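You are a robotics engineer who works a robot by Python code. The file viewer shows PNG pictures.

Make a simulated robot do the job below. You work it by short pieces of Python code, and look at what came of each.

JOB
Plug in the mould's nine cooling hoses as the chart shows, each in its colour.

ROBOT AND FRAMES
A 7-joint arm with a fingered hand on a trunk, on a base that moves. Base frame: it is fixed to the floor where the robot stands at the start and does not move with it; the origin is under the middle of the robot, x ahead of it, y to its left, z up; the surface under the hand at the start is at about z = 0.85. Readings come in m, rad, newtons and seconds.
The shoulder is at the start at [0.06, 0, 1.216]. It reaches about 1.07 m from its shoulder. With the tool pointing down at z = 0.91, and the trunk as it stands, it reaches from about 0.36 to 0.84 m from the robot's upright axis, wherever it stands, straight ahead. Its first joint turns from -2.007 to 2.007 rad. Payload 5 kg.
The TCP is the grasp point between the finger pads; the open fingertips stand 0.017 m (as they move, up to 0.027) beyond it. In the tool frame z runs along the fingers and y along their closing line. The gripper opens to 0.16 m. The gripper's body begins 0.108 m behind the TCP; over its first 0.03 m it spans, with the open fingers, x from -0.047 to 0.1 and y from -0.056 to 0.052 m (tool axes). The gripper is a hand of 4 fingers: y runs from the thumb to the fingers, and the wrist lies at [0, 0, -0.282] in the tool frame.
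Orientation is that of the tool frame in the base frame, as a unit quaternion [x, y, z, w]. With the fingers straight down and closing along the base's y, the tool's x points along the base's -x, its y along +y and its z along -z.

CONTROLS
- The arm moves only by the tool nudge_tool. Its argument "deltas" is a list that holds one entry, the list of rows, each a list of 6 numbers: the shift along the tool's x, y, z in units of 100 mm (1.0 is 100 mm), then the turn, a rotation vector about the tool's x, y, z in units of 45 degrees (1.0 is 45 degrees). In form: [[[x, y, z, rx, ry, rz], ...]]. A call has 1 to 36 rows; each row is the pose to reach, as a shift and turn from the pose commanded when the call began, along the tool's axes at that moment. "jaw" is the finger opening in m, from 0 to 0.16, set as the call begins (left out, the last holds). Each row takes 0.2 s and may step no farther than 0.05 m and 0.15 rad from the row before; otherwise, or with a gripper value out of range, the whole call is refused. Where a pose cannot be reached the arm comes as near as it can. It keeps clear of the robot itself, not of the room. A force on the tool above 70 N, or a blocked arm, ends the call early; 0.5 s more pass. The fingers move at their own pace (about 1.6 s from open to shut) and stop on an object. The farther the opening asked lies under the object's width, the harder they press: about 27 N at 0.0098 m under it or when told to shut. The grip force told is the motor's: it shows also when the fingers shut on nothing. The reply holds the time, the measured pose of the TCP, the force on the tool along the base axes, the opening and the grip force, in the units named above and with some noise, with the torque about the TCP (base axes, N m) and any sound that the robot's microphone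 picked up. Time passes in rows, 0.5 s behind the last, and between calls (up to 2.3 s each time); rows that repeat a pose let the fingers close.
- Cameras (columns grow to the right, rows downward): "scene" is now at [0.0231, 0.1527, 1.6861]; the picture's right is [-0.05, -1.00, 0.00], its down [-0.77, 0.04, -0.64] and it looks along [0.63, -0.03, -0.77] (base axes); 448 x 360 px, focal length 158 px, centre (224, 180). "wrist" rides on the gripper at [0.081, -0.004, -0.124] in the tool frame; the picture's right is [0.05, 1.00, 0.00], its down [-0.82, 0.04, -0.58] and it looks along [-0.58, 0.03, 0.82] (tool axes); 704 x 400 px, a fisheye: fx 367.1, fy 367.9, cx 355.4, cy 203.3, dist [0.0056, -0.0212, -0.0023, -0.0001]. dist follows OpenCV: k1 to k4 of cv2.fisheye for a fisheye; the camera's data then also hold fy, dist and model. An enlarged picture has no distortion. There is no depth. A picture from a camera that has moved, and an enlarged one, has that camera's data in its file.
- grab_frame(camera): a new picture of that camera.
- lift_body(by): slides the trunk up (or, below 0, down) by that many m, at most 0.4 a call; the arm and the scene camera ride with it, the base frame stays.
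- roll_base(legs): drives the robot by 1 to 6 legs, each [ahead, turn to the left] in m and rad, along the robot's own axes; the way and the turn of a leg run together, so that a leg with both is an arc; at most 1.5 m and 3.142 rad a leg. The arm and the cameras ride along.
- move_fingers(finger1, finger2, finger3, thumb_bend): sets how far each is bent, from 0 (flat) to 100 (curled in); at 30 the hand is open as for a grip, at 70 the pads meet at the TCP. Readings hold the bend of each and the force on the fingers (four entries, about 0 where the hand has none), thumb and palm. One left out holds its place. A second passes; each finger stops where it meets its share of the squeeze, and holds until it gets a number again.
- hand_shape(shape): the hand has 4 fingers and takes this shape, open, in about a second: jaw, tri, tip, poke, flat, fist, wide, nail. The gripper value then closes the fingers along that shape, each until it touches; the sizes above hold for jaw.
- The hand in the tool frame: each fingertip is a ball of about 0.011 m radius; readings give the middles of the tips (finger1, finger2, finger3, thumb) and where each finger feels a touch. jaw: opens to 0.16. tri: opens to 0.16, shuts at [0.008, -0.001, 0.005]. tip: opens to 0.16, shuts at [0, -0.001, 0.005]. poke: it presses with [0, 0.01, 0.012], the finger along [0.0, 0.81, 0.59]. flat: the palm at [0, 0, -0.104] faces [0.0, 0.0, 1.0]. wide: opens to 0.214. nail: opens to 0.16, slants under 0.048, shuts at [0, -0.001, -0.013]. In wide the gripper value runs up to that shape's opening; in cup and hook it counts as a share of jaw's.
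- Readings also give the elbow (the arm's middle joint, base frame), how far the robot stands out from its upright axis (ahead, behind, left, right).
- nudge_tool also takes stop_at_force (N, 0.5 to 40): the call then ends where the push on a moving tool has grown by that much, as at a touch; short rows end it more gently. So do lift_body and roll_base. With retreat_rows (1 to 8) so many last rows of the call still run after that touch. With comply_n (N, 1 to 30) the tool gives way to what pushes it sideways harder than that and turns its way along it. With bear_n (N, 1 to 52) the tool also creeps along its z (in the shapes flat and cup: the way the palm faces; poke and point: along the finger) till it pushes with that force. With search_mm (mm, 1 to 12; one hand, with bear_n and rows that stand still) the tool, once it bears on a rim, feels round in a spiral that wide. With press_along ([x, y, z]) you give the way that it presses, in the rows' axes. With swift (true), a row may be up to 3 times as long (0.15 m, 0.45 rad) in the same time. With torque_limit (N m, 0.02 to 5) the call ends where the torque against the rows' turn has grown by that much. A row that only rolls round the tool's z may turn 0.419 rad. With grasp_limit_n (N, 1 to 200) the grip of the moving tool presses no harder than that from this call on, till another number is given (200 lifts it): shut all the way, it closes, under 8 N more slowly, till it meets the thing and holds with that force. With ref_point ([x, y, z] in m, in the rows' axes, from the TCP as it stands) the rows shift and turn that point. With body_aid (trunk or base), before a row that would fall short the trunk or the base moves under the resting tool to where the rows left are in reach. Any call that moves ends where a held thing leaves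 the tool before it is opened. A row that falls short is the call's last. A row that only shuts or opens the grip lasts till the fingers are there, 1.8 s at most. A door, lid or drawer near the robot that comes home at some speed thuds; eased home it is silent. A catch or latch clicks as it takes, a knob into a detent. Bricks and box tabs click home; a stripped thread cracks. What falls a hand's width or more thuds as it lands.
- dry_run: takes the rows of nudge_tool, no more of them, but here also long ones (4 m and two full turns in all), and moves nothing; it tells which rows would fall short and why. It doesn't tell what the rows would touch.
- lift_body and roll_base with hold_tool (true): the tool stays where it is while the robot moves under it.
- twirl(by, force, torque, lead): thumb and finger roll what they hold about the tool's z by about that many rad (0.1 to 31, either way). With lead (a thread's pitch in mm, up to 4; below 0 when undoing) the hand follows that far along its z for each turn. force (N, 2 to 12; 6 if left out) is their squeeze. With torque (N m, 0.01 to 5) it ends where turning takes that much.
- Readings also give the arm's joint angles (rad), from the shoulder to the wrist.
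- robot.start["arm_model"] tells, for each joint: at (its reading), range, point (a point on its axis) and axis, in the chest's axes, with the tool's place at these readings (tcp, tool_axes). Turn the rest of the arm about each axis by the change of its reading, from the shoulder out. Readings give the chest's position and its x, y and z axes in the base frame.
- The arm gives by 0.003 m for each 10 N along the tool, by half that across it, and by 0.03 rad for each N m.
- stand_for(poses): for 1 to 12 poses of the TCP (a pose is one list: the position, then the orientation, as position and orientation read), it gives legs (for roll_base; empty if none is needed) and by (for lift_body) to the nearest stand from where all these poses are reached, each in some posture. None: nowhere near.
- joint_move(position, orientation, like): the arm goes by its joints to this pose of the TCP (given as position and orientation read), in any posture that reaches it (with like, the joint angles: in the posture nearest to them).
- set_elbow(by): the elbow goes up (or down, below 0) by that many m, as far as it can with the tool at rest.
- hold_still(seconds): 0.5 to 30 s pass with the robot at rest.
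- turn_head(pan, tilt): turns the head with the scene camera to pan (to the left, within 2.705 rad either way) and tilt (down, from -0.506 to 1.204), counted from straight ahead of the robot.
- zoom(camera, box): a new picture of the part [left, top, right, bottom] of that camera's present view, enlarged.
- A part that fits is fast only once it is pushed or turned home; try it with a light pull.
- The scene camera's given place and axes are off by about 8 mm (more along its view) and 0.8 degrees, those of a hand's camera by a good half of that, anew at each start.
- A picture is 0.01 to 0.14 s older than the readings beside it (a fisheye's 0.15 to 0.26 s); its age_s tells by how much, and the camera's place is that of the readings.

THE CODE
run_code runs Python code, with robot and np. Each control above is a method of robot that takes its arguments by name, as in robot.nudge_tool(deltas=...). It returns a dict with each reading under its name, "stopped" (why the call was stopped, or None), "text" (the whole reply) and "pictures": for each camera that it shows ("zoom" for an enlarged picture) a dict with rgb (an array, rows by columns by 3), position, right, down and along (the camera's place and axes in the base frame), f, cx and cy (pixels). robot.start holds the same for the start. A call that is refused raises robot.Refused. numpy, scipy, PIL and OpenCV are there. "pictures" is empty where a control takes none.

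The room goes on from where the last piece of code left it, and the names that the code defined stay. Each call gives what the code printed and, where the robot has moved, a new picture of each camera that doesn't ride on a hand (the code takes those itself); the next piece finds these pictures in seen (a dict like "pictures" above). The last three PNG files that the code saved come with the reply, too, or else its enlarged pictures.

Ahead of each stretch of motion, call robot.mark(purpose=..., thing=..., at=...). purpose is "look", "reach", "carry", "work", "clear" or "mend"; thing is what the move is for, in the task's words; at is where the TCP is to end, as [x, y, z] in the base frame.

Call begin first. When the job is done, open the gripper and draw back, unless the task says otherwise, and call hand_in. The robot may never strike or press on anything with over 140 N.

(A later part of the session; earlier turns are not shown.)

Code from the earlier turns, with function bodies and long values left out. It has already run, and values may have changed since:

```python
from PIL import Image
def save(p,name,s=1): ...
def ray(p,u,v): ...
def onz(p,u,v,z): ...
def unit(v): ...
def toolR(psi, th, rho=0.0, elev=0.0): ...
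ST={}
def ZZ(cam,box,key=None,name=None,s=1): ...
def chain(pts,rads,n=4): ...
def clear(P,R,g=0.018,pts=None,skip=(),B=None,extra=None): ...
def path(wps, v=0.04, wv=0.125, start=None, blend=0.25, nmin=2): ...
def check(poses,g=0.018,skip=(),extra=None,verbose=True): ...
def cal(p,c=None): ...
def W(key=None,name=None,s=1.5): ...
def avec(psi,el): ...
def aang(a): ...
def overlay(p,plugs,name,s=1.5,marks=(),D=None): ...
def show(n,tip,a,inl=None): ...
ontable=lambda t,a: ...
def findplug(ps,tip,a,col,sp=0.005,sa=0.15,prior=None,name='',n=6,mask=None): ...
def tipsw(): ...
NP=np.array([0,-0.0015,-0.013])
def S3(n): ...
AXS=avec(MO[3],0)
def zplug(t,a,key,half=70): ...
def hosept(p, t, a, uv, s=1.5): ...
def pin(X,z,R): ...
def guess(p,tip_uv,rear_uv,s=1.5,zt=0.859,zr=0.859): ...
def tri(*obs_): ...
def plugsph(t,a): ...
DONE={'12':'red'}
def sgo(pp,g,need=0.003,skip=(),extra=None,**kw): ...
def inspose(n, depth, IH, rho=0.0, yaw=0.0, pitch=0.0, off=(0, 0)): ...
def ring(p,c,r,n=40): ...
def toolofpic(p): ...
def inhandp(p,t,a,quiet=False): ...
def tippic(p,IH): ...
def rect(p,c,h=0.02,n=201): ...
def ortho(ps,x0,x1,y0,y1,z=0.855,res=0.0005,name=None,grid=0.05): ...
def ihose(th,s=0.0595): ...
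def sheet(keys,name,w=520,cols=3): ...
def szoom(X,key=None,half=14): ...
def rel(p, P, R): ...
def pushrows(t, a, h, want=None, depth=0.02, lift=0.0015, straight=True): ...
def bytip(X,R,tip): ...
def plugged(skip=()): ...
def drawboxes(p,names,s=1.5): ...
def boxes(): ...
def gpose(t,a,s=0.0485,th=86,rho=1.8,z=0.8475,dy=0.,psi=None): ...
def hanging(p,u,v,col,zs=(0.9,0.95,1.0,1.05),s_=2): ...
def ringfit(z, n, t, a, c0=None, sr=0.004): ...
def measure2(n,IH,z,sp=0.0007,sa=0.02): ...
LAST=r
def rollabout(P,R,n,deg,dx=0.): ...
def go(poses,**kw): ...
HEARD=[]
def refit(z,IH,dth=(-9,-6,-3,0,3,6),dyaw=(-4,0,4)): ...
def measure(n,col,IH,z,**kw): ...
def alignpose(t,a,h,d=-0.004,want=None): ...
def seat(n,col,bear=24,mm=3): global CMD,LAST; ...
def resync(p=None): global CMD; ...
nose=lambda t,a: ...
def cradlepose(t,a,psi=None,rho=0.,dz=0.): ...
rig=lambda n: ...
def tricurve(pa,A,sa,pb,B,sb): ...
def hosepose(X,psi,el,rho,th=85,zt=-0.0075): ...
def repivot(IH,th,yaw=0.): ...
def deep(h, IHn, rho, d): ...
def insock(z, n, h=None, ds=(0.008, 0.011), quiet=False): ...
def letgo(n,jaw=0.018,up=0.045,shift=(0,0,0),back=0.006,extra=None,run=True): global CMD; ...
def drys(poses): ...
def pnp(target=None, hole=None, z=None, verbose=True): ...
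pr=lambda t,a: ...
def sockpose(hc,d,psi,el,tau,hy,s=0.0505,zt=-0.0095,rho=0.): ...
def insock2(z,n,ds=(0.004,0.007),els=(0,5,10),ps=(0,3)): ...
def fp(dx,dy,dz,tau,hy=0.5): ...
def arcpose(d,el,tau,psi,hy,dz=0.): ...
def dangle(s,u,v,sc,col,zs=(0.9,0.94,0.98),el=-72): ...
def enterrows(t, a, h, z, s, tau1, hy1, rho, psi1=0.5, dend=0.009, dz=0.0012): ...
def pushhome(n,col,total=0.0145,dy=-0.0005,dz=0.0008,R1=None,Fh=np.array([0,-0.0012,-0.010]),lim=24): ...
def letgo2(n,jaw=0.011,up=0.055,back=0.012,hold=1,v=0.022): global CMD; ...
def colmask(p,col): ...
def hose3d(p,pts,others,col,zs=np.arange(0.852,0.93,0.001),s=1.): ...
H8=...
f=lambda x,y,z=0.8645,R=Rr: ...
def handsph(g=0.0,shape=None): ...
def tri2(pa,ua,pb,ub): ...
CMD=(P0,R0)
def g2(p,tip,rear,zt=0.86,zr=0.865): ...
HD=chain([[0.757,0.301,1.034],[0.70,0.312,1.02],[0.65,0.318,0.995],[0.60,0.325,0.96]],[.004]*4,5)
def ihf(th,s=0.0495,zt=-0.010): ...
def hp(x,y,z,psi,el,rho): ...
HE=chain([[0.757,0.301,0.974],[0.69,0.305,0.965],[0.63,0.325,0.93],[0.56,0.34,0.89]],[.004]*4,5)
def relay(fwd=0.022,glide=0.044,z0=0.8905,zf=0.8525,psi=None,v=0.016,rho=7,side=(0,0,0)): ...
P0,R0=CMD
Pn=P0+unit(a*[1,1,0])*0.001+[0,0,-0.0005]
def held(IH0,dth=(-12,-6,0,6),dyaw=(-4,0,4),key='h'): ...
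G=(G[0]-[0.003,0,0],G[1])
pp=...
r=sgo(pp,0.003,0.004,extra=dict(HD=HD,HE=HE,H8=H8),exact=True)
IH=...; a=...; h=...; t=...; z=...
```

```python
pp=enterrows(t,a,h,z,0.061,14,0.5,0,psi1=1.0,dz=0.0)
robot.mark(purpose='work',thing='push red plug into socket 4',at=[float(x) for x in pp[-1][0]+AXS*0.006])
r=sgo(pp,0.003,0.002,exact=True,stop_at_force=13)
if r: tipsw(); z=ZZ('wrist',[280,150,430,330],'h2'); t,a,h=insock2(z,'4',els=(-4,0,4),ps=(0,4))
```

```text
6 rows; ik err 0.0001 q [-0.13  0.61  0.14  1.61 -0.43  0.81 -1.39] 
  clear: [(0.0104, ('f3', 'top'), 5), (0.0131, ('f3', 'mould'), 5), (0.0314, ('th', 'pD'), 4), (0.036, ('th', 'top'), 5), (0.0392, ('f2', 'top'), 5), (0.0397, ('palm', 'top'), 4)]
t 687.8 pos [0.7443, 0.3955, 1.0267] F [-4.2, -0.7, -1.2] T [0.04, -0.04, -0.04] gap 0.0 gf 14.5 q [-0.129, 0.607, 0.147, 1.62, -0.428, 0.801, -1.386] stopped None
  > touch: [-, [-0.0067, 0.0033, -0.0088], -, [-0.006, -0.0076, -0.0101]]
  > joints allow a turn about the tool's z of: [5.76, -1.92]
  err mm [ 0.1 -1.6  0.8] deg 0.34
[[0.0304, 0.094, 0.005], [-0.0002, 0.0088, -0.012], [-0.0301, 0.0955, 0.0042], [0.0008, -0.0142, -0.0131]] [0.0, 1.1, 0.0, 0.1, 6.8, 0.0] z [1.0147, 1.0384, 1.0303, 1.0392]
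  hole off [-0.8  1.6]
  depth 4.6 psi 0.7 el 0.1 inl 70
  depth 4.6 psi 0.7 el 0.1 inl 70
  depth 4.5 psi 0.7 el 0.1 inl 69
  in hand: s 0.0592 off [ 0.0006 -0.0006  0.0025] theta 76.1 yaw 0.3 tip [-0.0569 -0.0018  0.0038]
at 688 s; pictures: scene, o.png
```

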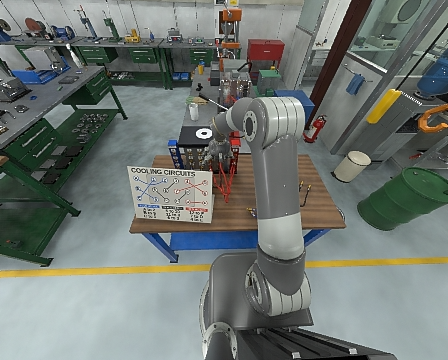

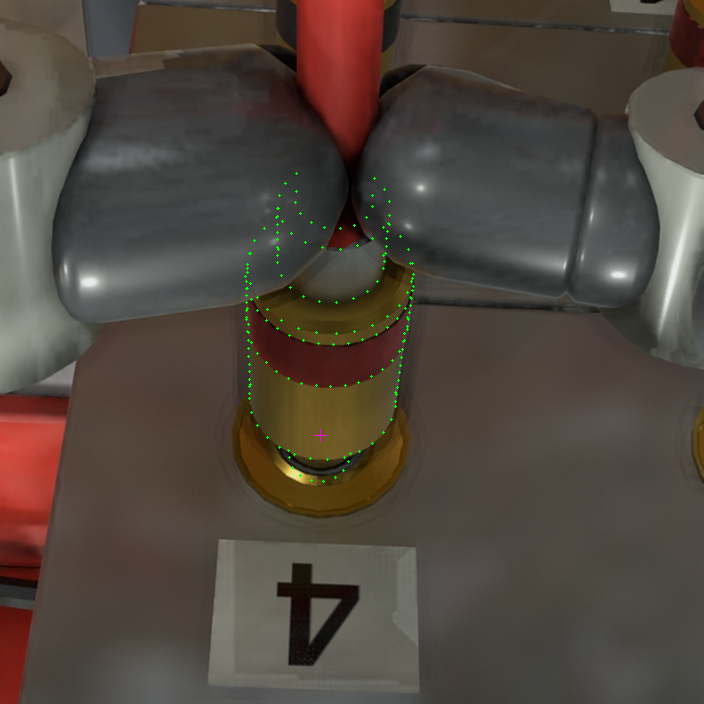

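```python
robot.mark(purpose='work',thing='push red plug into socket 4',at=[float(x) for x in CMD[0]+AXS*0.008])
ok=pushhome('4','red',total=0.0155,dy=0.0,dz=0.0005,lim=24); print(ok,HEARD[-2:])
z=ZZ('wrist',[280,150,430,330],'h3'); t,a,h=insock2(z,'4',ds=(0.010,0.0135),els=(-3,3),ps=(-3,3))
```

```text
t 689.3 pos [0.7557, 0.3981, 1.0259] F [-17.4, -1.3, -0.6] T [0.06, -0.17, -0.01] gap 0.001 gf 14.8 q [-0.127, 0.637, 0.148, 1.571, -0.433, 0.827, -1.401] stopped None
  > touch: [-, [-0.0047, 0.0043, -0.0091], -, [-0.0064, -0.007, -0.0101]]
  > joints allow a turn about the tool's z of: [5.76, -1.92]
  > heard: snap
  err mm [-4.   1.1 -0.5] deg 0.26
[[0.0314, 0.1108, -0.0035], [0.0002, 0.0098, -0.0113], [-0.0299, 0.111, -0.0046], [-0.0003, -0.0158, -0.0143]] [0.0, 1.8, 0.1, 0.0, 2.8, 0.0] z [1.022, 1.0368, 1.038, 1.0398]
True [(664.4, 'heard: snap'), (689.3, 'heard: snap')]
  hole off [-0.4 -0.4]
  depth 13.5 psi -0.4 el -0.2 inl 68
  depth 13.5 psi -0.4 el -0.2 inl 68
  depth 13.5 psi -0.4 el -0.2 inl 68
  in hand: s 0.0579 off [ 0.0009 -0.0005  0.0037] theta 75.8 yaw -0.8 tip [-0.0552 -0.0028  0.0049]
at 689 s; pictures: scene, o.png
```

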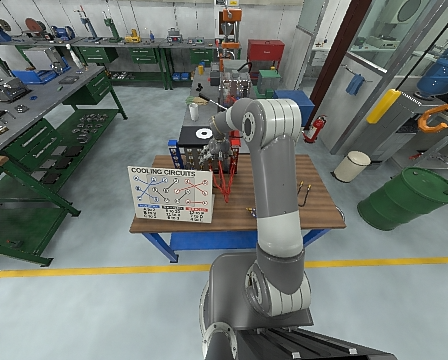

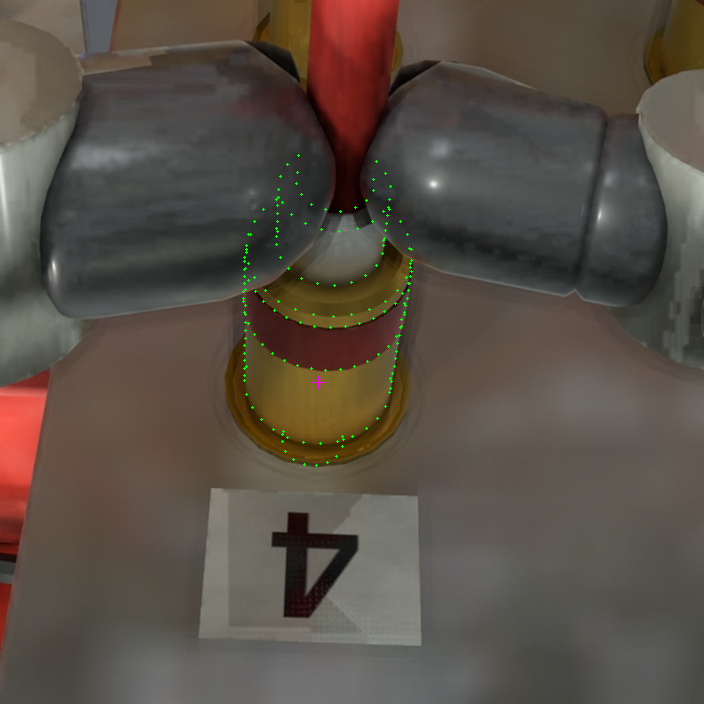

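```python
n0=len(HEARD); r=letgo2('4',jaw=0.014,up=0.065,back=0.02); print(HEARD[n0:],DONE)
w=W('i1','w.png',1.5); s_=szoom(np.array([0.72,0.50,0.97]),'s',half=34); save(s_,'s.png',2.2)
```

```text
t 693.5 pos [0.7195, 0.3973, 1.089] F [0.4, -0.2, -0.9] T [-0.01, 0.0, -0.07] gap 0.0143 gf 0.1 q [-0.119, 0.473, 0.168, 1.66, -0.435, 0.909, -1.431] stopped None
  > joints allow a turn about the tool's z of: [6.283, -1.745]
  err mm [ 1.8  0.6 -0.3] deg 0.36
[[0.0298, 0.125, -0.0141], [-0.0001, 0.018, -0.0116], [-0.0305, 0.1244, -0.0159], [0.0003, -0.0207, -0.0141]] [0.0, 0.0, 0.1, 0.0, 0.1, 0.0] z [1.0956, 1.1003, 1.1122, 1.1025]
[] {'12': 'red', 'F': 'red', '9': 'blue', '11': 'black', '8': 'black', '10': 'black', '5': 'black', '7': 'red', 'D': 'red', 'E': 'red', '4': 'red'}
at 694 s; pictures: scene, w.png, s.png
```

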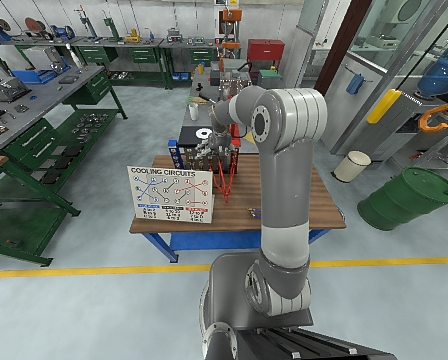

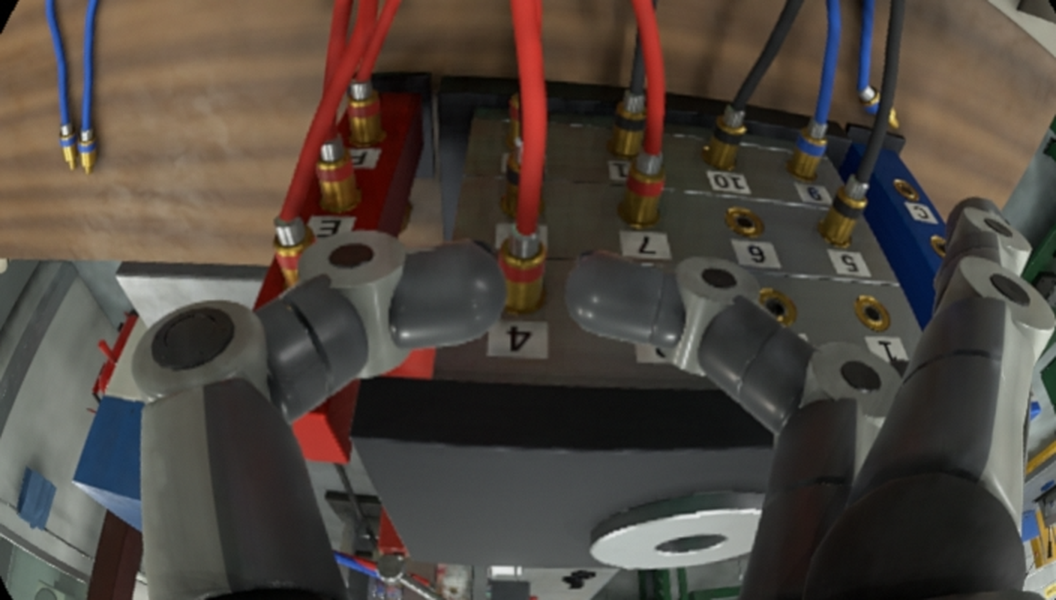

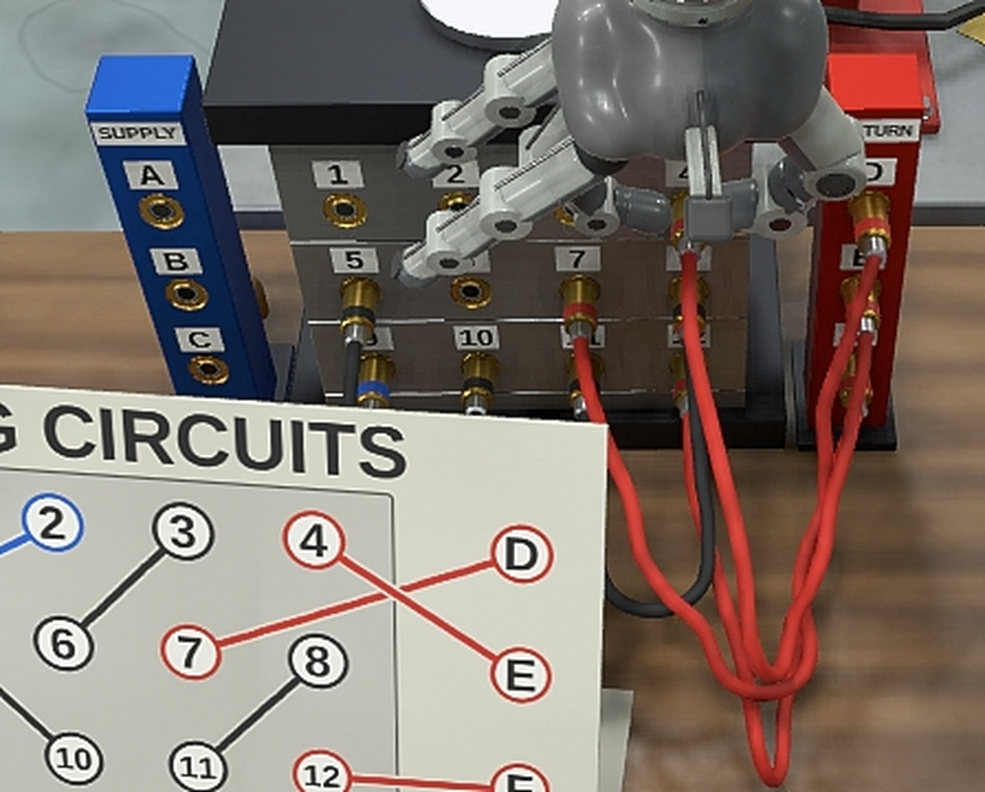

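```python
def leg(n,dy=0.,sag=0.03,L=0.12):
    c=S3(n); return chain([c-AXS*0.039]+[c-AXS*(0.039+L*f)+np.array([0,dy*f*f,-sag*f*f]) for f in(0.33,0.66,1.)],[.004]*4,5)
rigid={'p'+n:rig(n) for n in list(DONE)+['3']}
soft=dict(h3=leg('3',0.01,0.035),h5=leg('5',0.0,0.02),h7=leg('7',-0.03,0.025),h4=leg('4',-0.03,0.04))
B=boxes()
for th in (80,72,64,56):
    for rho in (0,-4,-8,-12):
        P,R=inspose('6',0.0135,ihf(th,0.059),rho,0); c=clear(P,R,0.002,B=B,extra=rigid); c2=clear(P,R,0.002,B={},extra=soft) if False else [x for x in clear(P,R,0.002,B=B,extra=soft) if x[2] in soft]
        print(th,rho,c[:3],c2[:3])
```

```text
80 0 [(-0.0009, 'th', 'p3'), (0.0035, 'palm', 'top'), (0.0049, 'f3', 'mould')] [(-0.0164, 'th', 'h3'), (0.0063, 'th', 'h7'), (0.0072, 'f1', 'h5')]
80 -4 [(-0.0002, 'th', 'p3'), (0.0035, 'palm', 'top'), (0.0043, 'f3', 'p5')] [(-0.0121, 'th', 'h3'), (0.0054, 'f1', 'h5'), (0.0069, 'f2', 'h5')]
80 -8 [(-0.0015, 'th', 'p3'), (0.0023, 'f3', 'p5'), (0.0035, 'palm', 'top')] [(-0.0121, 'th', 'h3'), (0.004, 'f2', 'h5'), (0.0045, 'f1', 'h5')]
80 -12 [(-0.0013, 'th', 'p3'), (0.0012, 'f3', 'p5'), (0.0035, 'palm', 'top')] [(-0.0111, 'th', 'h3'), (0.0014, 'f2', 'h5'), (0.0028, 'f1', 'h5')]
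72 0 [(0.0038, 'f3', 'mould'), (0.0071, 'th', 'p3'), (0.0075, 'th', 'p7')] [(-0.016, 'th', 'h3'), (0.0052, 'f1', 'h5'), (0.0062, 'th', 'h7')]
72 -4 [(0.0038, 'f3', 'mould'), (0.0058, 'th', 'p3'), (0.0066, 'f3', 'p5')] [(-0.0127, 'th', 'h3'), (0.0041, 'f1', 'h5'), (0.0069, 'f2', 'h5')]
72 -8 [(0.0038, 'f3', 'mould'), (0.0042, 'f3', 'p5'), (0.0045, 'th', 'p3')] [(-0.0112, 'th', 'h3'), (0.0023, 'f1', 'h5'), (0.0041, 'f2', 'h5')]
72 -12 [(0.0026, 'f3', 'p5'), (0.0038, 'f3', 'mould'), (0.0044, 'th', 'p3')] [(-0.0108, 'th', 'h3'), (0.0, 'f1', 'h5'), (0.0015, 'f2', 'h5')]
64 0 [(0.0035, 'f3', 'mould'), (0.0079, 'th', 'p7'), (0.0099, 'f3', 'p5')] [(-0.0144, 'th', 'h3'), (0.0041, 'f1', 'h5'), (0.006, 'th', 'h7')]
64 -4 [(0.0035, 'f3', 'mould'), (0.0084, 'f3', 'p5'), (0.0091, 'th', 'p7')] [(-0.0132, 'th', 'h3'), (0.0014, 'f1', 'h5'), (0.006, 'f2', 'h5')]
64 -8 [(0.0035, 'f3', 'mould'), (0.0062, 'f3', 'p5'), (0.0086, 'f2', 'p5')] [(-0.0097, 'th', 'h3'), (-0.0013, 'f1', 'h5'), (0.0033, 'f2', 'h5')]
64 -12 [(0.0035, 'f3', 'mould'), (0.0042, 'f3', 'p5'), (0.007, 'f2', 'p5')] [(-0.0104, 'th', 'h3'), (-0.0029, 'f1', 'h5'), (0.0008, 'f2', 'h5')]
56 0 [(0.0037, 'f3', 'mould'), (0.0083, 'th', 'p7'), (0.0116, 'f3', 'p5')] [(-0.0115, 'th', 'h3'), (0.0004, 'f1', 'h5'), (0.0053, 'th', 'h7')]
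56 -4 [(0.0037, 'f3', 'mould'), (0.0094, 'th', 'p7'), (0.0097, 'f3', 'p5')] [(-0.0125, 'th', 'h3'), (-0.0023, 'f1', 'h5'), (0.0052, 'f2', 'h5')]
56 -8 [(0.0037, 'f3', 'mould'), (0.0086, 'f3', 'p5'), (0.01, 'f2', 'p5')] [(-0.01, 'th', 'h3'), (-0.0038, 'f1', 'h5'), (0.0027, 'f2', 'h5')]
56 -12 [(0.0037, 'f3', 'mould'), (0.0064, 'f3', 'p5'), (0.0086, 'f2', 'p5')] [(-0.0098, 'th', 'h3'), (-0.0037, 'f1', 'h5'), (-0.0006, 'f2', 'h5')]
at 694 s; pictures: none, as the robot has not moved
```

```python
import inspect
r=robot.grab_frame(camera='scene'); p=r['pictures']['scene']; print(LAST['head pan, tilt'],LAST['joint angles'],LAST['chest position'])
Image.fromarray(p['rgb']).resize((1344,1080),Image.LANCZOS).save('s.png')
```

```text
[-0.047, 0.883] [-0.119, 0.473, 0.168, 1.66, -0.435, 0.909, -1.431] [0.0442, 0.2526, 1.2086]
at 694 s; pictures: s.png
```

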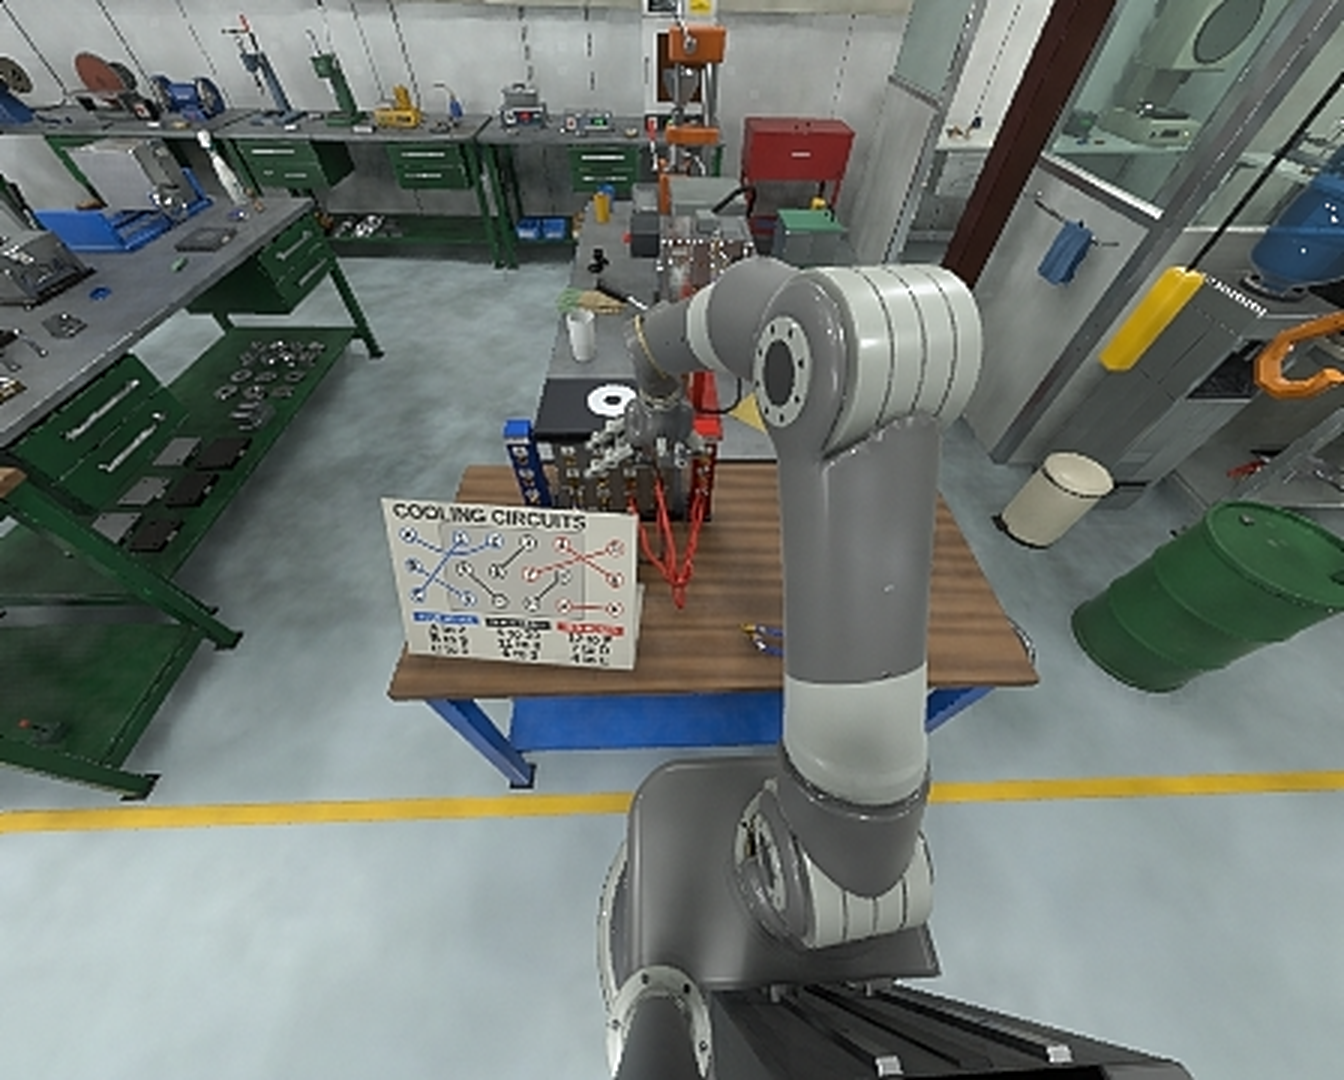

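```python
z=ZZ('scene',[160,120,260,200],None,'z.png',1.3); w=W('w0','w.png',1.6); print(z['rgb'].shape)
for n in ['A','1','2','3','4','D','B','5','6','7','8','E','C','9','10','11','12','F']: print(n,np.round(S3(n),4),DONE.get(n))
print(AXS)
```

```text
(360, 448, 3)
A [0.7958 0.6709 1.0341] None
1 [0.7955 0.5759 1.0341] None
2 [0.7953 0.5159 1.0341] None
3 [0.7951 0.4558 1.0341] None
4 [0.7949 0.3958 1.0341] red
D [0.7947 0.3008 1.0341] red
B [0.7958 0.6709 0.974 ] None
5 [0.7955 0.5759 0.974 ] black
6 [0.7953 0.5159 0.974 ] None
7 [0.7951 0.4558 0.974 ] red
8 [0.7949 0.3958 0.974 ] black
E [0.7947 0.3008 0.974 ] red
C [0.7958 0.6709 0.9138] None
9 [0.7955 0.5759 0.9138] blue
10 [0.7953 0.5159 0.9138] black
11 [0.7951 0.4558 0.9138] black
12 [0.7949 0.3958 0.9138] red
F [0.7947 0.3008 0.9138] red
[ 1.     -0.0031  0.    ]
at 694 s; pictures: z.png, w.png
```

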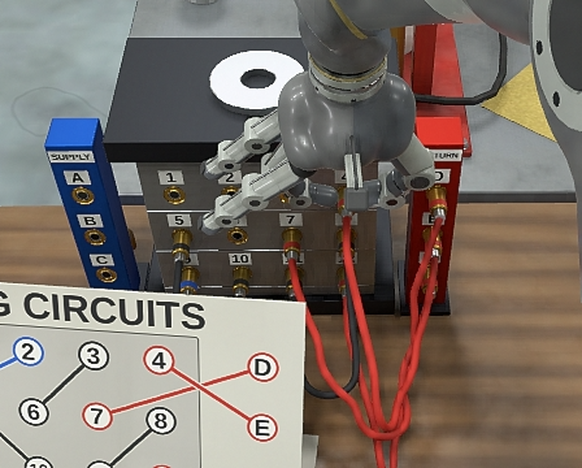

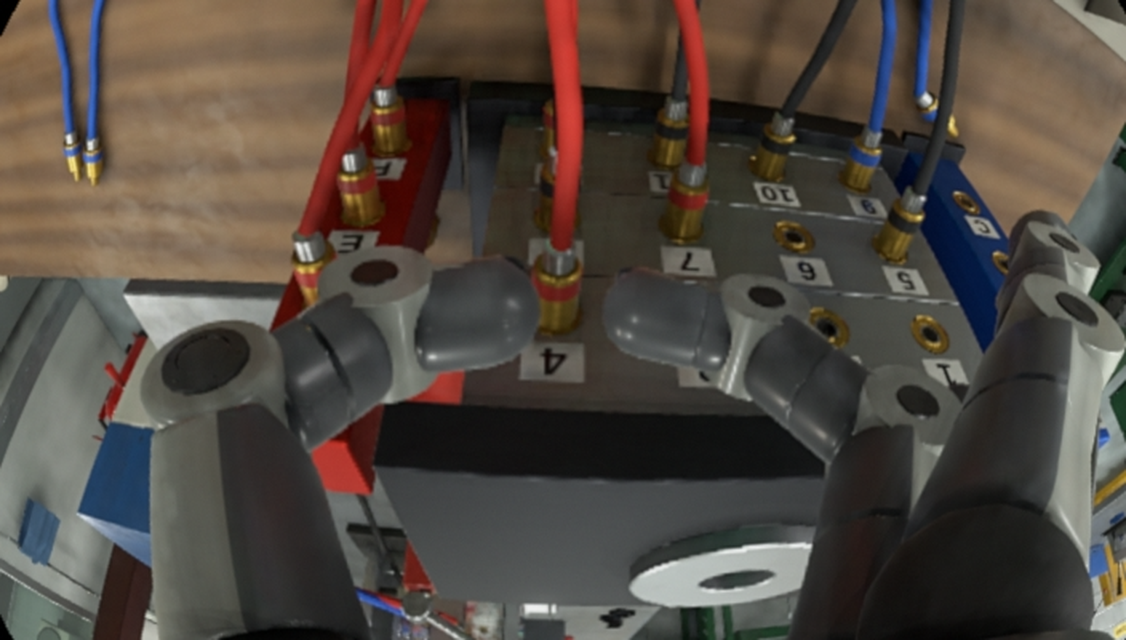

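```python
t=np.array([0.68,-0.212,0.859]); a=avec(np.radians(-27),0)
Pg,Rg=gpose(t,a,s=0.0585,th=85,rho=1.4,z=0.8465)
Ph=Pg+[0,0,0.075]
pp=path([(np.array([0.70,0.36,1.105]),CMD[1]),(np.array([0.67,0.12,1.10]),toolR(-12,83,1)),(Pg+[0,0.03,0.13],Rg),(Ph,Rg)],start=CMD,v=0.045)
o=check(pp,0.016,extra=plugged()); drys(pp)
if o[0][0]>0.004:
    robot.mark(purpose='reach',thing='black hose plug (for socket 6)',at=[float(x) for x in Pg])
    r=go(pp,jaw=0.016,exact=True); w=W('w1','w.png',1.6)
```

```text
16 rows; ik err 0.0000 q [ 0.71  0.91 -0.01  1.34 -0.18  0.96 -2.11] 
  clear: [(0.0433, ('f3', 'top'), 0), (0.0584, ('f3', 'mould'), 0), (0.0659, ('th', 'top'), 0), (0.0661, ('f3', 'postR'), 5), (0.0691, ('f2', 'p4'), 0), (0.0691, ('f2', 'top'), 0)]
dry: every row is in reach
t 697.2 pos [0.6345, -0.1841, 0.922] F [-0.1, 0.4, 0.1] T [-0.01, -0.02, 0.01] gap 0.0156 gf 0.2 q [0.71, 0.915, -0.01, 1.318, -0.185, 0.974, -2.121] stopped None
  > joints allow a turn about the tool's z of: [6.109, -1.222]
  err mm [4.8 0.2 0.5] deg 0.46
at 697 s; pictures: scene, w.png
```

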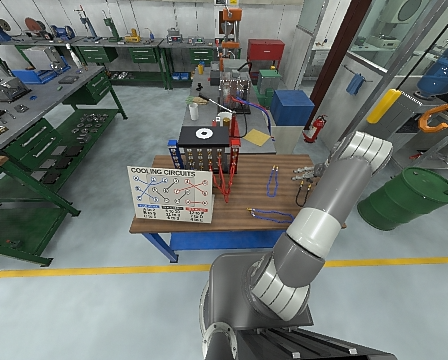

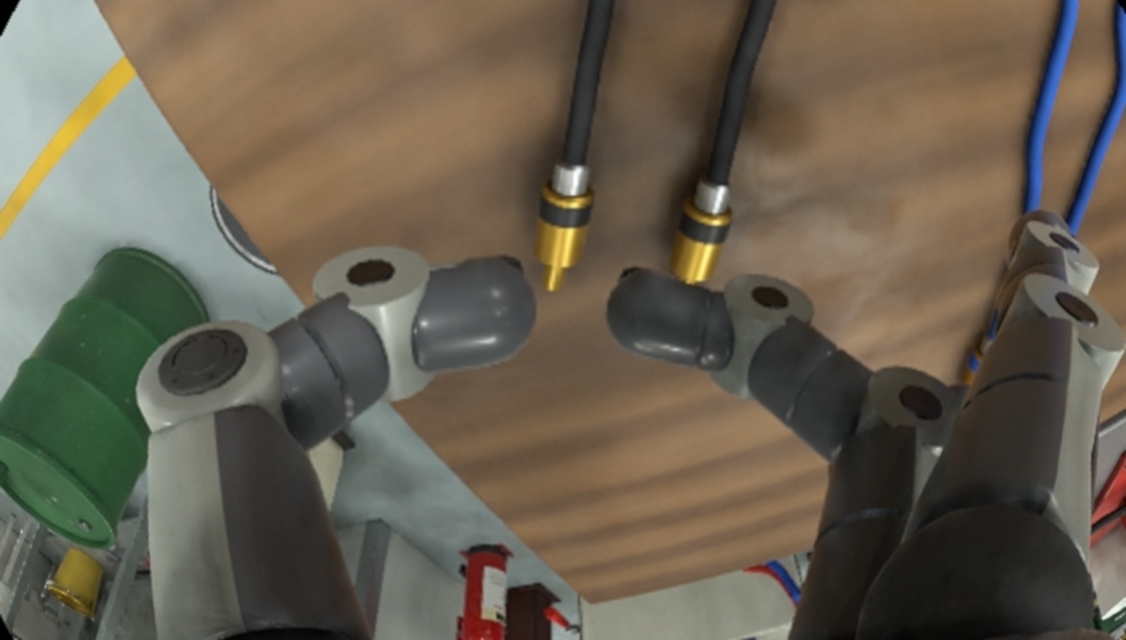

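```python
w=ST['w1']; z=ZZ('wrist',[300,40,480,200],'k3')
t0,a0=guess(w,(552,290),(572,166),s=1.6); t1,a1=guess(w,(686,308),(716,183),s=1.6)
t,a=findplug([z],t0,a0,'black',prior=ontable,name='R'); tl,al=findplug([z],t1,a1,'black',prior=ontable,name='L')
overlay(z,[(t,a),(tl,al)],'o.png',1.2)
left=np.cross([0,0,1],a); q=cal(w)
for uv in [(575,160),(585,100),(600,10),(718,175),(738,90),(762,5)]:
    X=onz(q,uv[0]/1.6,uv[1]/1.6,0.8545); print(uv,'s %.4f v %.4f'%((t-X)@a,(X-t)@left))
print('other tip s,v',(t-tl)@a,(tl-t)@left,' joint',(t-(tl-al*0.052))@a,((tl-al*0.052)-t)@left)
```

```text
len 0.052733629703107965
len 0.05623557521278624
R tip [ 0.6758 -0.2076  0.8595] psi -31.9 el 0.9 inl (106, 688)
L tip [ 0.7021 -0.1629  0.8594] psi -30.6 el 0.2 inl (106, 602)
(575, 160) s 0.0513 v 0.0007
(585, 100) s 0.0734 v 0.0005
(600, 10) s 0.1042 v 0.0003
(718, 175) s 0.0539 v 0.0520
(738, 90) s 0.0864 v 0.0503
(762, 5) s 0.1170 v 0.0506
other tip s,v 0.0012974717195321113 0.05180483495630363  joint 0.05328095811897255 0.05066906194630521
at 697 s; pictures: o.png
```

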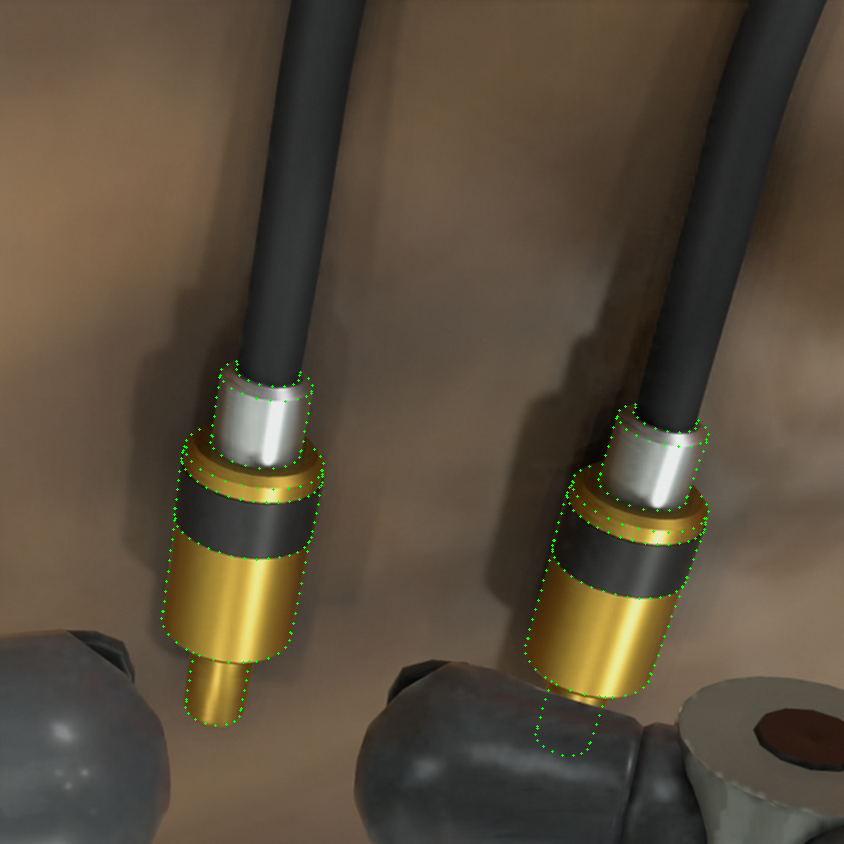

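```python
z=ST['k3']; Pg,Rg=gpose(t,a,s=0.0585,th=85,rho=1.4,z=0.8465,dy=-0.001)
Pc,_=rel(z,Pg,Rg); Pc[2]=0.8665
pp=path([(Pc+[0,0,0.012],Rg),(Pc,Rg)],start=CMD,v=0.025)
r=go(pp,exact=True); tipsw()
z=ZZ('wrist',[280,130,440,290],'k3b'); t,a=findplug([z],t,a,'black',sp=0.003,sa=0.05,prior=ontable,name='R'); overlay(z,[(t,a)],'o.png',1.1); inhandp(z,t,a)
P,R=toolofpic(z); N=P+R@NP; left=np.cross([0,0,1],a); print('nail s %.4f v %.4f'%((t-N)@a,(N-t)@left))
```

```text
t 698.5 pos [0.6286, -0.1771, 0.8679] F [0.5, -0.3, -0.3] T [-0.03, -0.02, 0.01] gap 0.0156 gf 0.0 q [0.698, 0.979, -0.023, 1.36, -0.134, 0.838, -2.0] stopped None
  > joints allow a turn about the tool's z of: [5.934, -1.396]
  err mm [4.6 0.1 1.4] deg 0.29
[[0.0298, 0.125, -0.0141], [-0.0001, 0.0192, -0.0119], [-0.0305, 0.1244, -0.0159], [0.0003, -0.0207, -0.0141]] [0.0, 0.1, 0.0, 0.0, 0.0, 0.0] z [0.8825, 0.8802, 0.8897, 0.8814]
R tip [ 0.6747 -0.2068  0.8587] psi -31.9 el 0.6 inl (98, 588)
  in hand: s 0.0563 off [0.0018 0.0004 0.0222] theta 85.4 yaw -0.4 tip [-0.0543 -0.0015  0.0137]
nail s 0.0563 v -0.0009
at 698 s; pictures: scene, o.png
```

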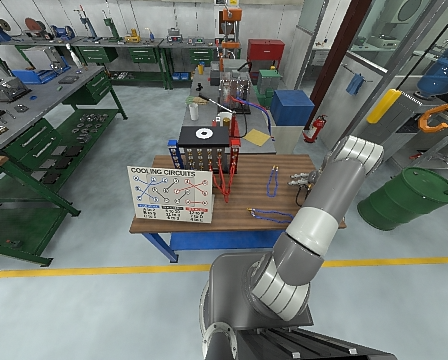

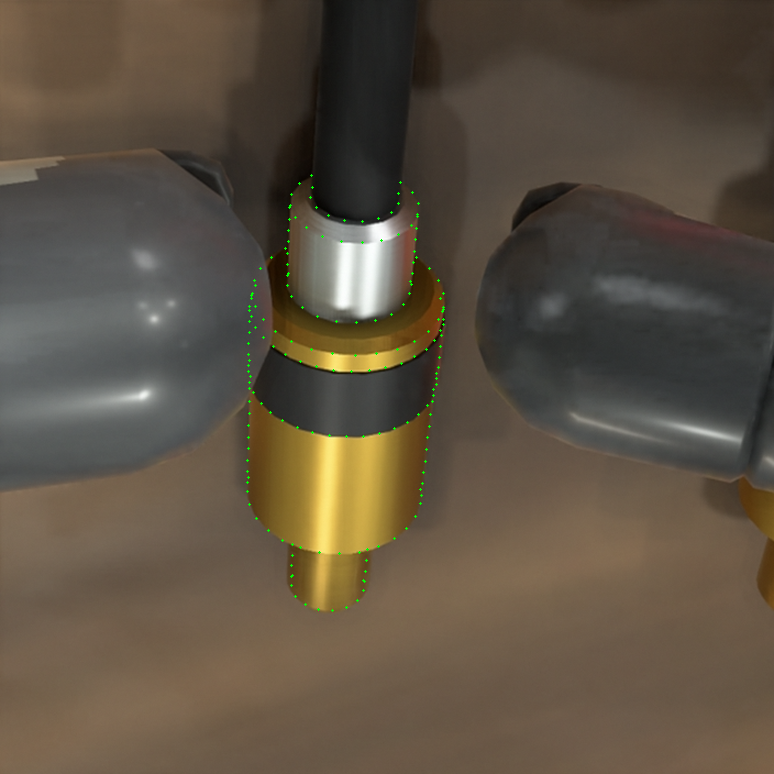

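```python
Pg,Rg=gpose(t,a,s=0.0585,th=85,rho=1.4,z=0.8465,dy=-0.003); Pc,_=rel(z,Pg,Rg); Pc[2]=0.8462
pp=[(np.r_[(Pc+left*0.002)[:2],0.859],Rg),(np.r_[(Pc+left*0.001)[:2],0.852],Rg),(np.r_[Pc[:2],0.848],Rg),(Pc,Rg)]
r=go(pp,exact=True); tipsw()
z=ZZ('wrist',[280,130,500,330],'k3c'); t,a=findplug([z],t,a,'black',sp=0.003,sa=0.05,prior=ontable,name='R'); overlay(z,[(t,a)],'o.png',1.1); inhandp(z,t,a)
P,R=toolofpic(z); N=P+R@NP; left=np.cross([0,0,1],a); print('nail s %.4f v %.4f'%((t-N)@a,(N-t)@left))
```

```text
t 699.5 pos [0.6256, -0.1783, 0.8497] F [-0.6, -0.4, 4.3] T [0.04, -0.06, 0.06] gap 0.0159 gf 0.1 q [0.707, 1.009, -0.014, 1.358, -0.126, 0.803, -1.997] stopped None
  > touch: [-, [-0.0056, 0.0501, -0.0115], -, [0.0046, -0.0143, -0.0019]]
  > joints allow a turn about the tool's z of: [5.934, -1.396]
  err mm [ 4.4 -0.4  3.5] deg 0.50
[[0.0298, 0.125, -0.0141], [-0.0001, 0.0192, -0.0119], [-0.0305, 0.1244, -0.0159], [0.0003, -0.0207, -0.0141]] [0.1, 1.5, 0.0, 0.0, 1.8, 0.1] z [0.8645, 0.8621, 0.8718, 0.8631]
R tip [ 0.6739 -0.2081  0.8581] psi -31.8 el 0.2 inl (121, 499)
  in hand: s 0.0589 off [0.0003 0.0022 0.0038] theta 85.0 yaw -0.3 tip [-0.0584  0.0005 -0.0041]
nail s 0.0589 v -0.0023
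at 700 s; pictures: scene, o.png
```

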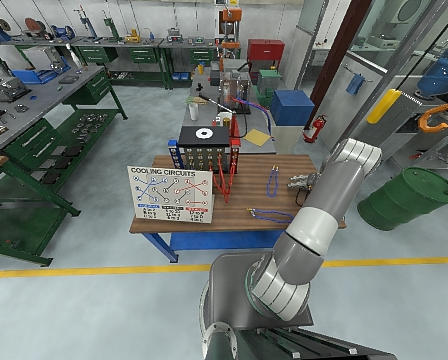

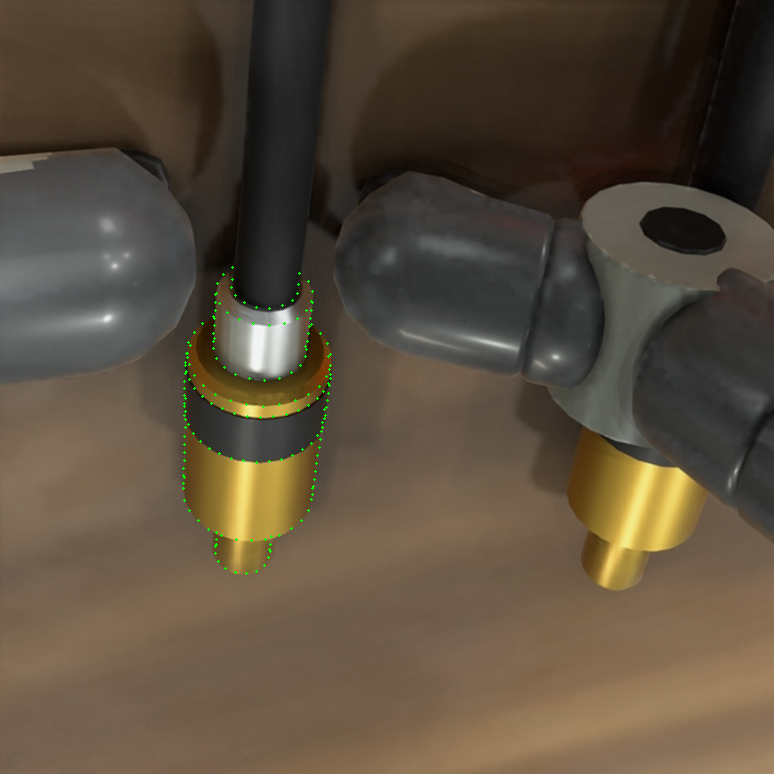

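```python
Pc,Rg=CMD
r=go([(Pc,Rg)]*4,jaw=0.0,exact=True); tipsw()
robot.mark(purpose='carry',thing='black hose to socket 6',at=[0.745,0.516,0.965])
pp=[(Pc+[0,0,dz],Rg) for dz in(0.004,0.011,0.02,0.029,0.034)]
r=go(pp,exact=True); tipsw(); z,t,a,IH=held(ihf(82,0.060))
```

```text
t 701.0 pos [0.6262, -0.1775, 0.8481] F [1.0, 1.1, 3.7] T [0.34, -0.15, -0.04] gap 0.0011 gf 27.3 q [0.709, 1.011, -0.01, 1.356, -0.124, 0.808, -1.998] stopped None
  > mean force: [-0.17, 0.45, 3.59]
  > touch: [[0.0309, 0.1176, -0.0012], [-0.007, 0.0029, -0.0114], [-0.0291, 0.1127, 0.0039], [-0.0072, -0.0069, -0.0119]]
  > joints allow a turn about the tool's z of: [5.934, -1.396]
  err mm [5.  0.4 1.9] deg 0.54
[[0.0299, 0.1175, -0.0107], [0.0, 0.0097, -0.0125], [-0.0302, 0.1132, -0.0057], [-0.0003, -0.0138, -0.0148]] [3.1, 2.5, 0.4, 0.0, 4.0, 0.1] z [0.86, 0.8609, 0.8602, 0.8624]
t 702.5 pos [0.6257, -0.177, 0.8809] F [0.2, -0.3, -0.5] T [-0.01, 0.03, 0.01] gap 0.0 gf 12.0 q [0.703, 0.951, -0.017, 1.374, -0.145, 0.853, -2.004] stopped None
  > touch: [-, [-0.0074, 0.0042, -0.0099], -, [-0.0065, -0.006, -0.0106]]
  > joints allow a turn about the tool's z of: [5.934, -1.396]
  err mm [4.5 0.9 0.7] deg 0.42
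[[0.0299, 0.0945, 0.0046], [0.0005, 0.0094, -0.0109], [-0.0297, 0.0937, 0.0044], [0.0004, -0.0131, -0.0139]] [0.1, 1.5, 0.0, 0.0, 2.2, 0.1] z [0.876, 0.8919, 0.8816, 0.8944]
held tip [ 0.6718 -0.2106  0.8875] psi -34.5 el -1.5 inl 97
  in hand: s 0.0596 off [0.0004 0.0018 0.004 ] theta 83.4 yaw -2.9 tip [-0.0587 -0.0027 -0.0022]
at 703 s; pictures: scene, o.png
```

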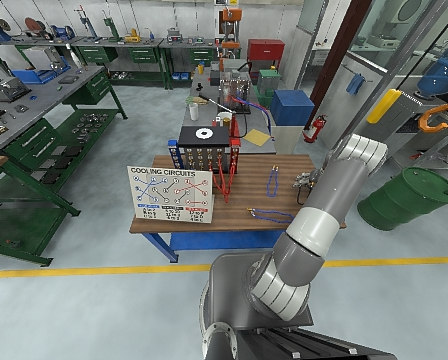

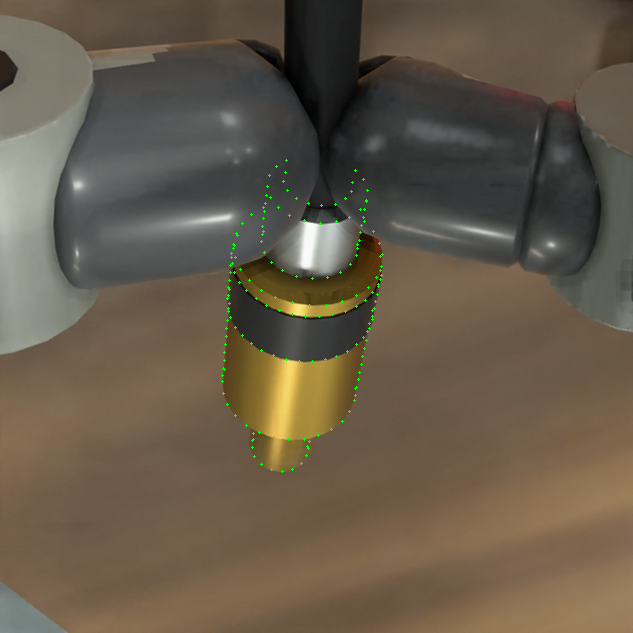

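```python
P0,R0=CMD
wp=[(P0+[0.01,0.0,0.10],toolR(-28,85,1,8)),(np.array([0.67,-0.12,1.18]),toolR(-18,80,0,25)),(np.array([0.74,0.10,1.36]),toolR(-6,80,0,35)),(np.array([0.80,0.36,1.43]),toolR(4,80,0,38)),(np.array([0.83,0.54,1.43]),toolR(10,80,0,38))]
pp=path(wp,start=CMD,v=0.042)
o=check(pp,0.0,extra=plugged()); drys(pp)
for X,el in (((0.88,0.60,1.40),38),((0.90,0.60,1.38),38),((0.85,0.58,1.33),30),((0.8,0.54,1.25),15)):
    drys(pp[::3]+[hp(*X,10,el,0)])
```

```text
27 rows; ik err 0.0000 q [-0.11  0.44  0.53  1.09 -0.89  1.06 -1.33] 
  clear: [(0.0331, ('f1', 'table'), 0), (0.0398, ('f3', 'table'), 0), (0.0503, ('th', 'table'), 0), (0.0513, ('f2', 'table'), 0), (0.1456, ('cam', 'table'), 0), (0.1502, ('palm', 'table'), 0)]
dry: every row is in reach
dry: every row is in reach
dry: every row is in reach
dry: every row is in reach
dry: every row is in reach
at 703 s; pictures: scene
```

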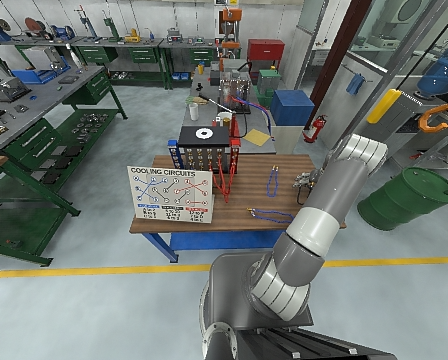

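```python
r=sgo(pp,0.0,0.01,exact=True); tipsw()
z=ZZ('scene',[150,60,260,180],'d0','z.png',1.5); w=W('w2','w.png',1.2)
```

```text
27 rows; ik err 0.0000 q [-0.11  0.44  0.53  1.09 -0.89  1.06 -1.33] 
  clear: [(0.0331, ('f1', 'table'), 0), (0.0398, ('f3', 'table'), 0), (0.0503, ('th', 'table'), 0), (0.0513, ('f2', 'table'), 0), (0.1456, ('cam', 'table'), 0), (0.1502, ('palm', 'table'), 0)]
t 708.5 pos [0.8312, 0.5421, 1.43] F [0.2, -0.3, -1.4] T [-0.01, -0.06, 0.01] gap 0.0 gf 26.6 q [-0.152, 0.431, 0.461, 1.096, -0.841, 1.035, -1.335] stopped None
  > touch: [-, [-0.0067, 0.0043, -0.0113], -, [-0.008, -0.0048, -0.011]]
  > joints allow a turn about the tool's z of: [4.538, -1.745]
  err mm [1.2 2.1 0. ] deg 0.35
[[0.0302, 0.0945, 0.0052], [0.0002, 0.0095, -0.0121], [-0.0298, 0.0945, 0.0052], [0.0003, -0.0122, -0.014]] [0.1, 2.4, 0.0, 0.1, 3.8, 0.0] z [1.404, 1.4379, 1.4488, 1.4391]
at 709 s; pictures: scene, z.png, w.png
```

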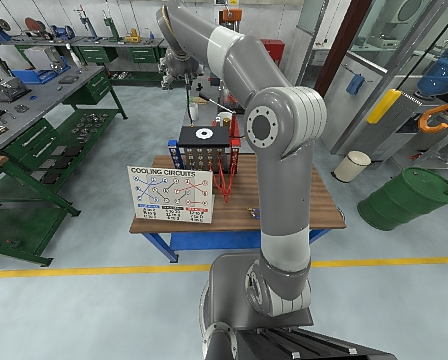

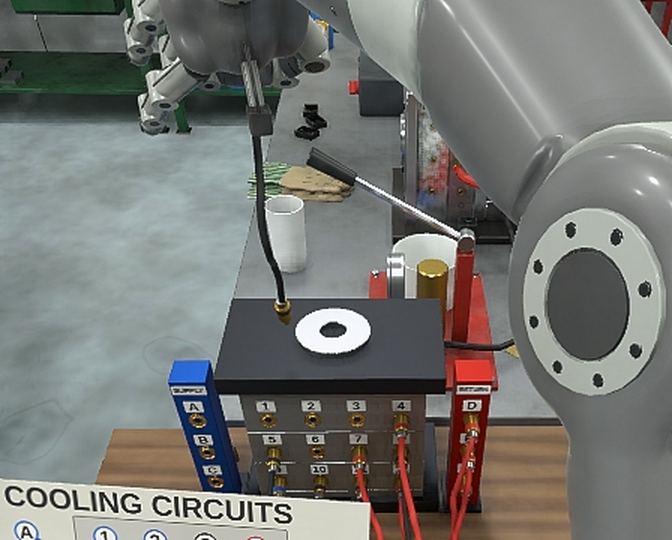

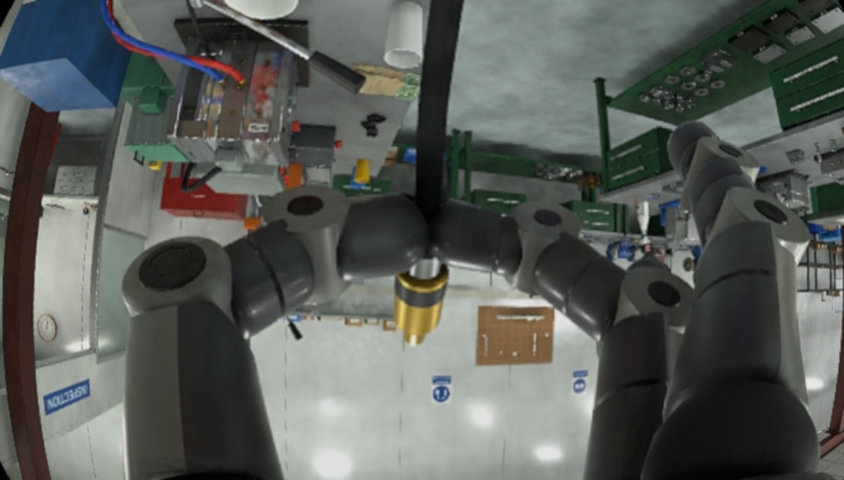

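```python
s=ST['d0']; o,d=ray(cal(s),284/1.5,312/1.5)
for zz in(1.12,1.14,1.16,1.18,1.2): print(zz,np.round(o+d*(zz-o[2])/d[2],3))
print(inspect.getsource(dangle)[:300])
res=dangle(s,284,312,1.5,'black',zs=(1.13,1.15,1.17,1.19),el=-65)
```

```text
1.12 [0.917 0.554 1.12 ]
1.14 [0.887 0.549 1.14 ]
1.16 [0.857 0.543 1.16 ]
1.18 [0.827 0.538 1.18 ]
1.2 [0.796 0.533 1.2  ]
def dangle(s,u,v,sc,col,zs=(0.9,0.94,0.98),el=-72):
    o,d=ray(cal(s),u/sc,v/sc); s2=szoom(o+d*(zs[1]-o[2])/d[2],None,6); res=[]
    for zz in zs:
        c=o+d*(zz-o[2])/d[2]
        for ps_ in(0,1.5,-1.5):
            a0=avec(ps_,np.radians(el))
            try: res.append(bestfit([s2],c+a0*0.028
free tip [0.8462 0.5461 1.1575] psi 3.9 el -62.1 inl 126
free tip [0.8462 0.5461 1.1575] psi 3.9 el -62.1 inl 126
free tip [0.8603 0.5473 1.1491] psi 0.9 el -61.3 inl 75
at 712 s; pictures: o.png
```

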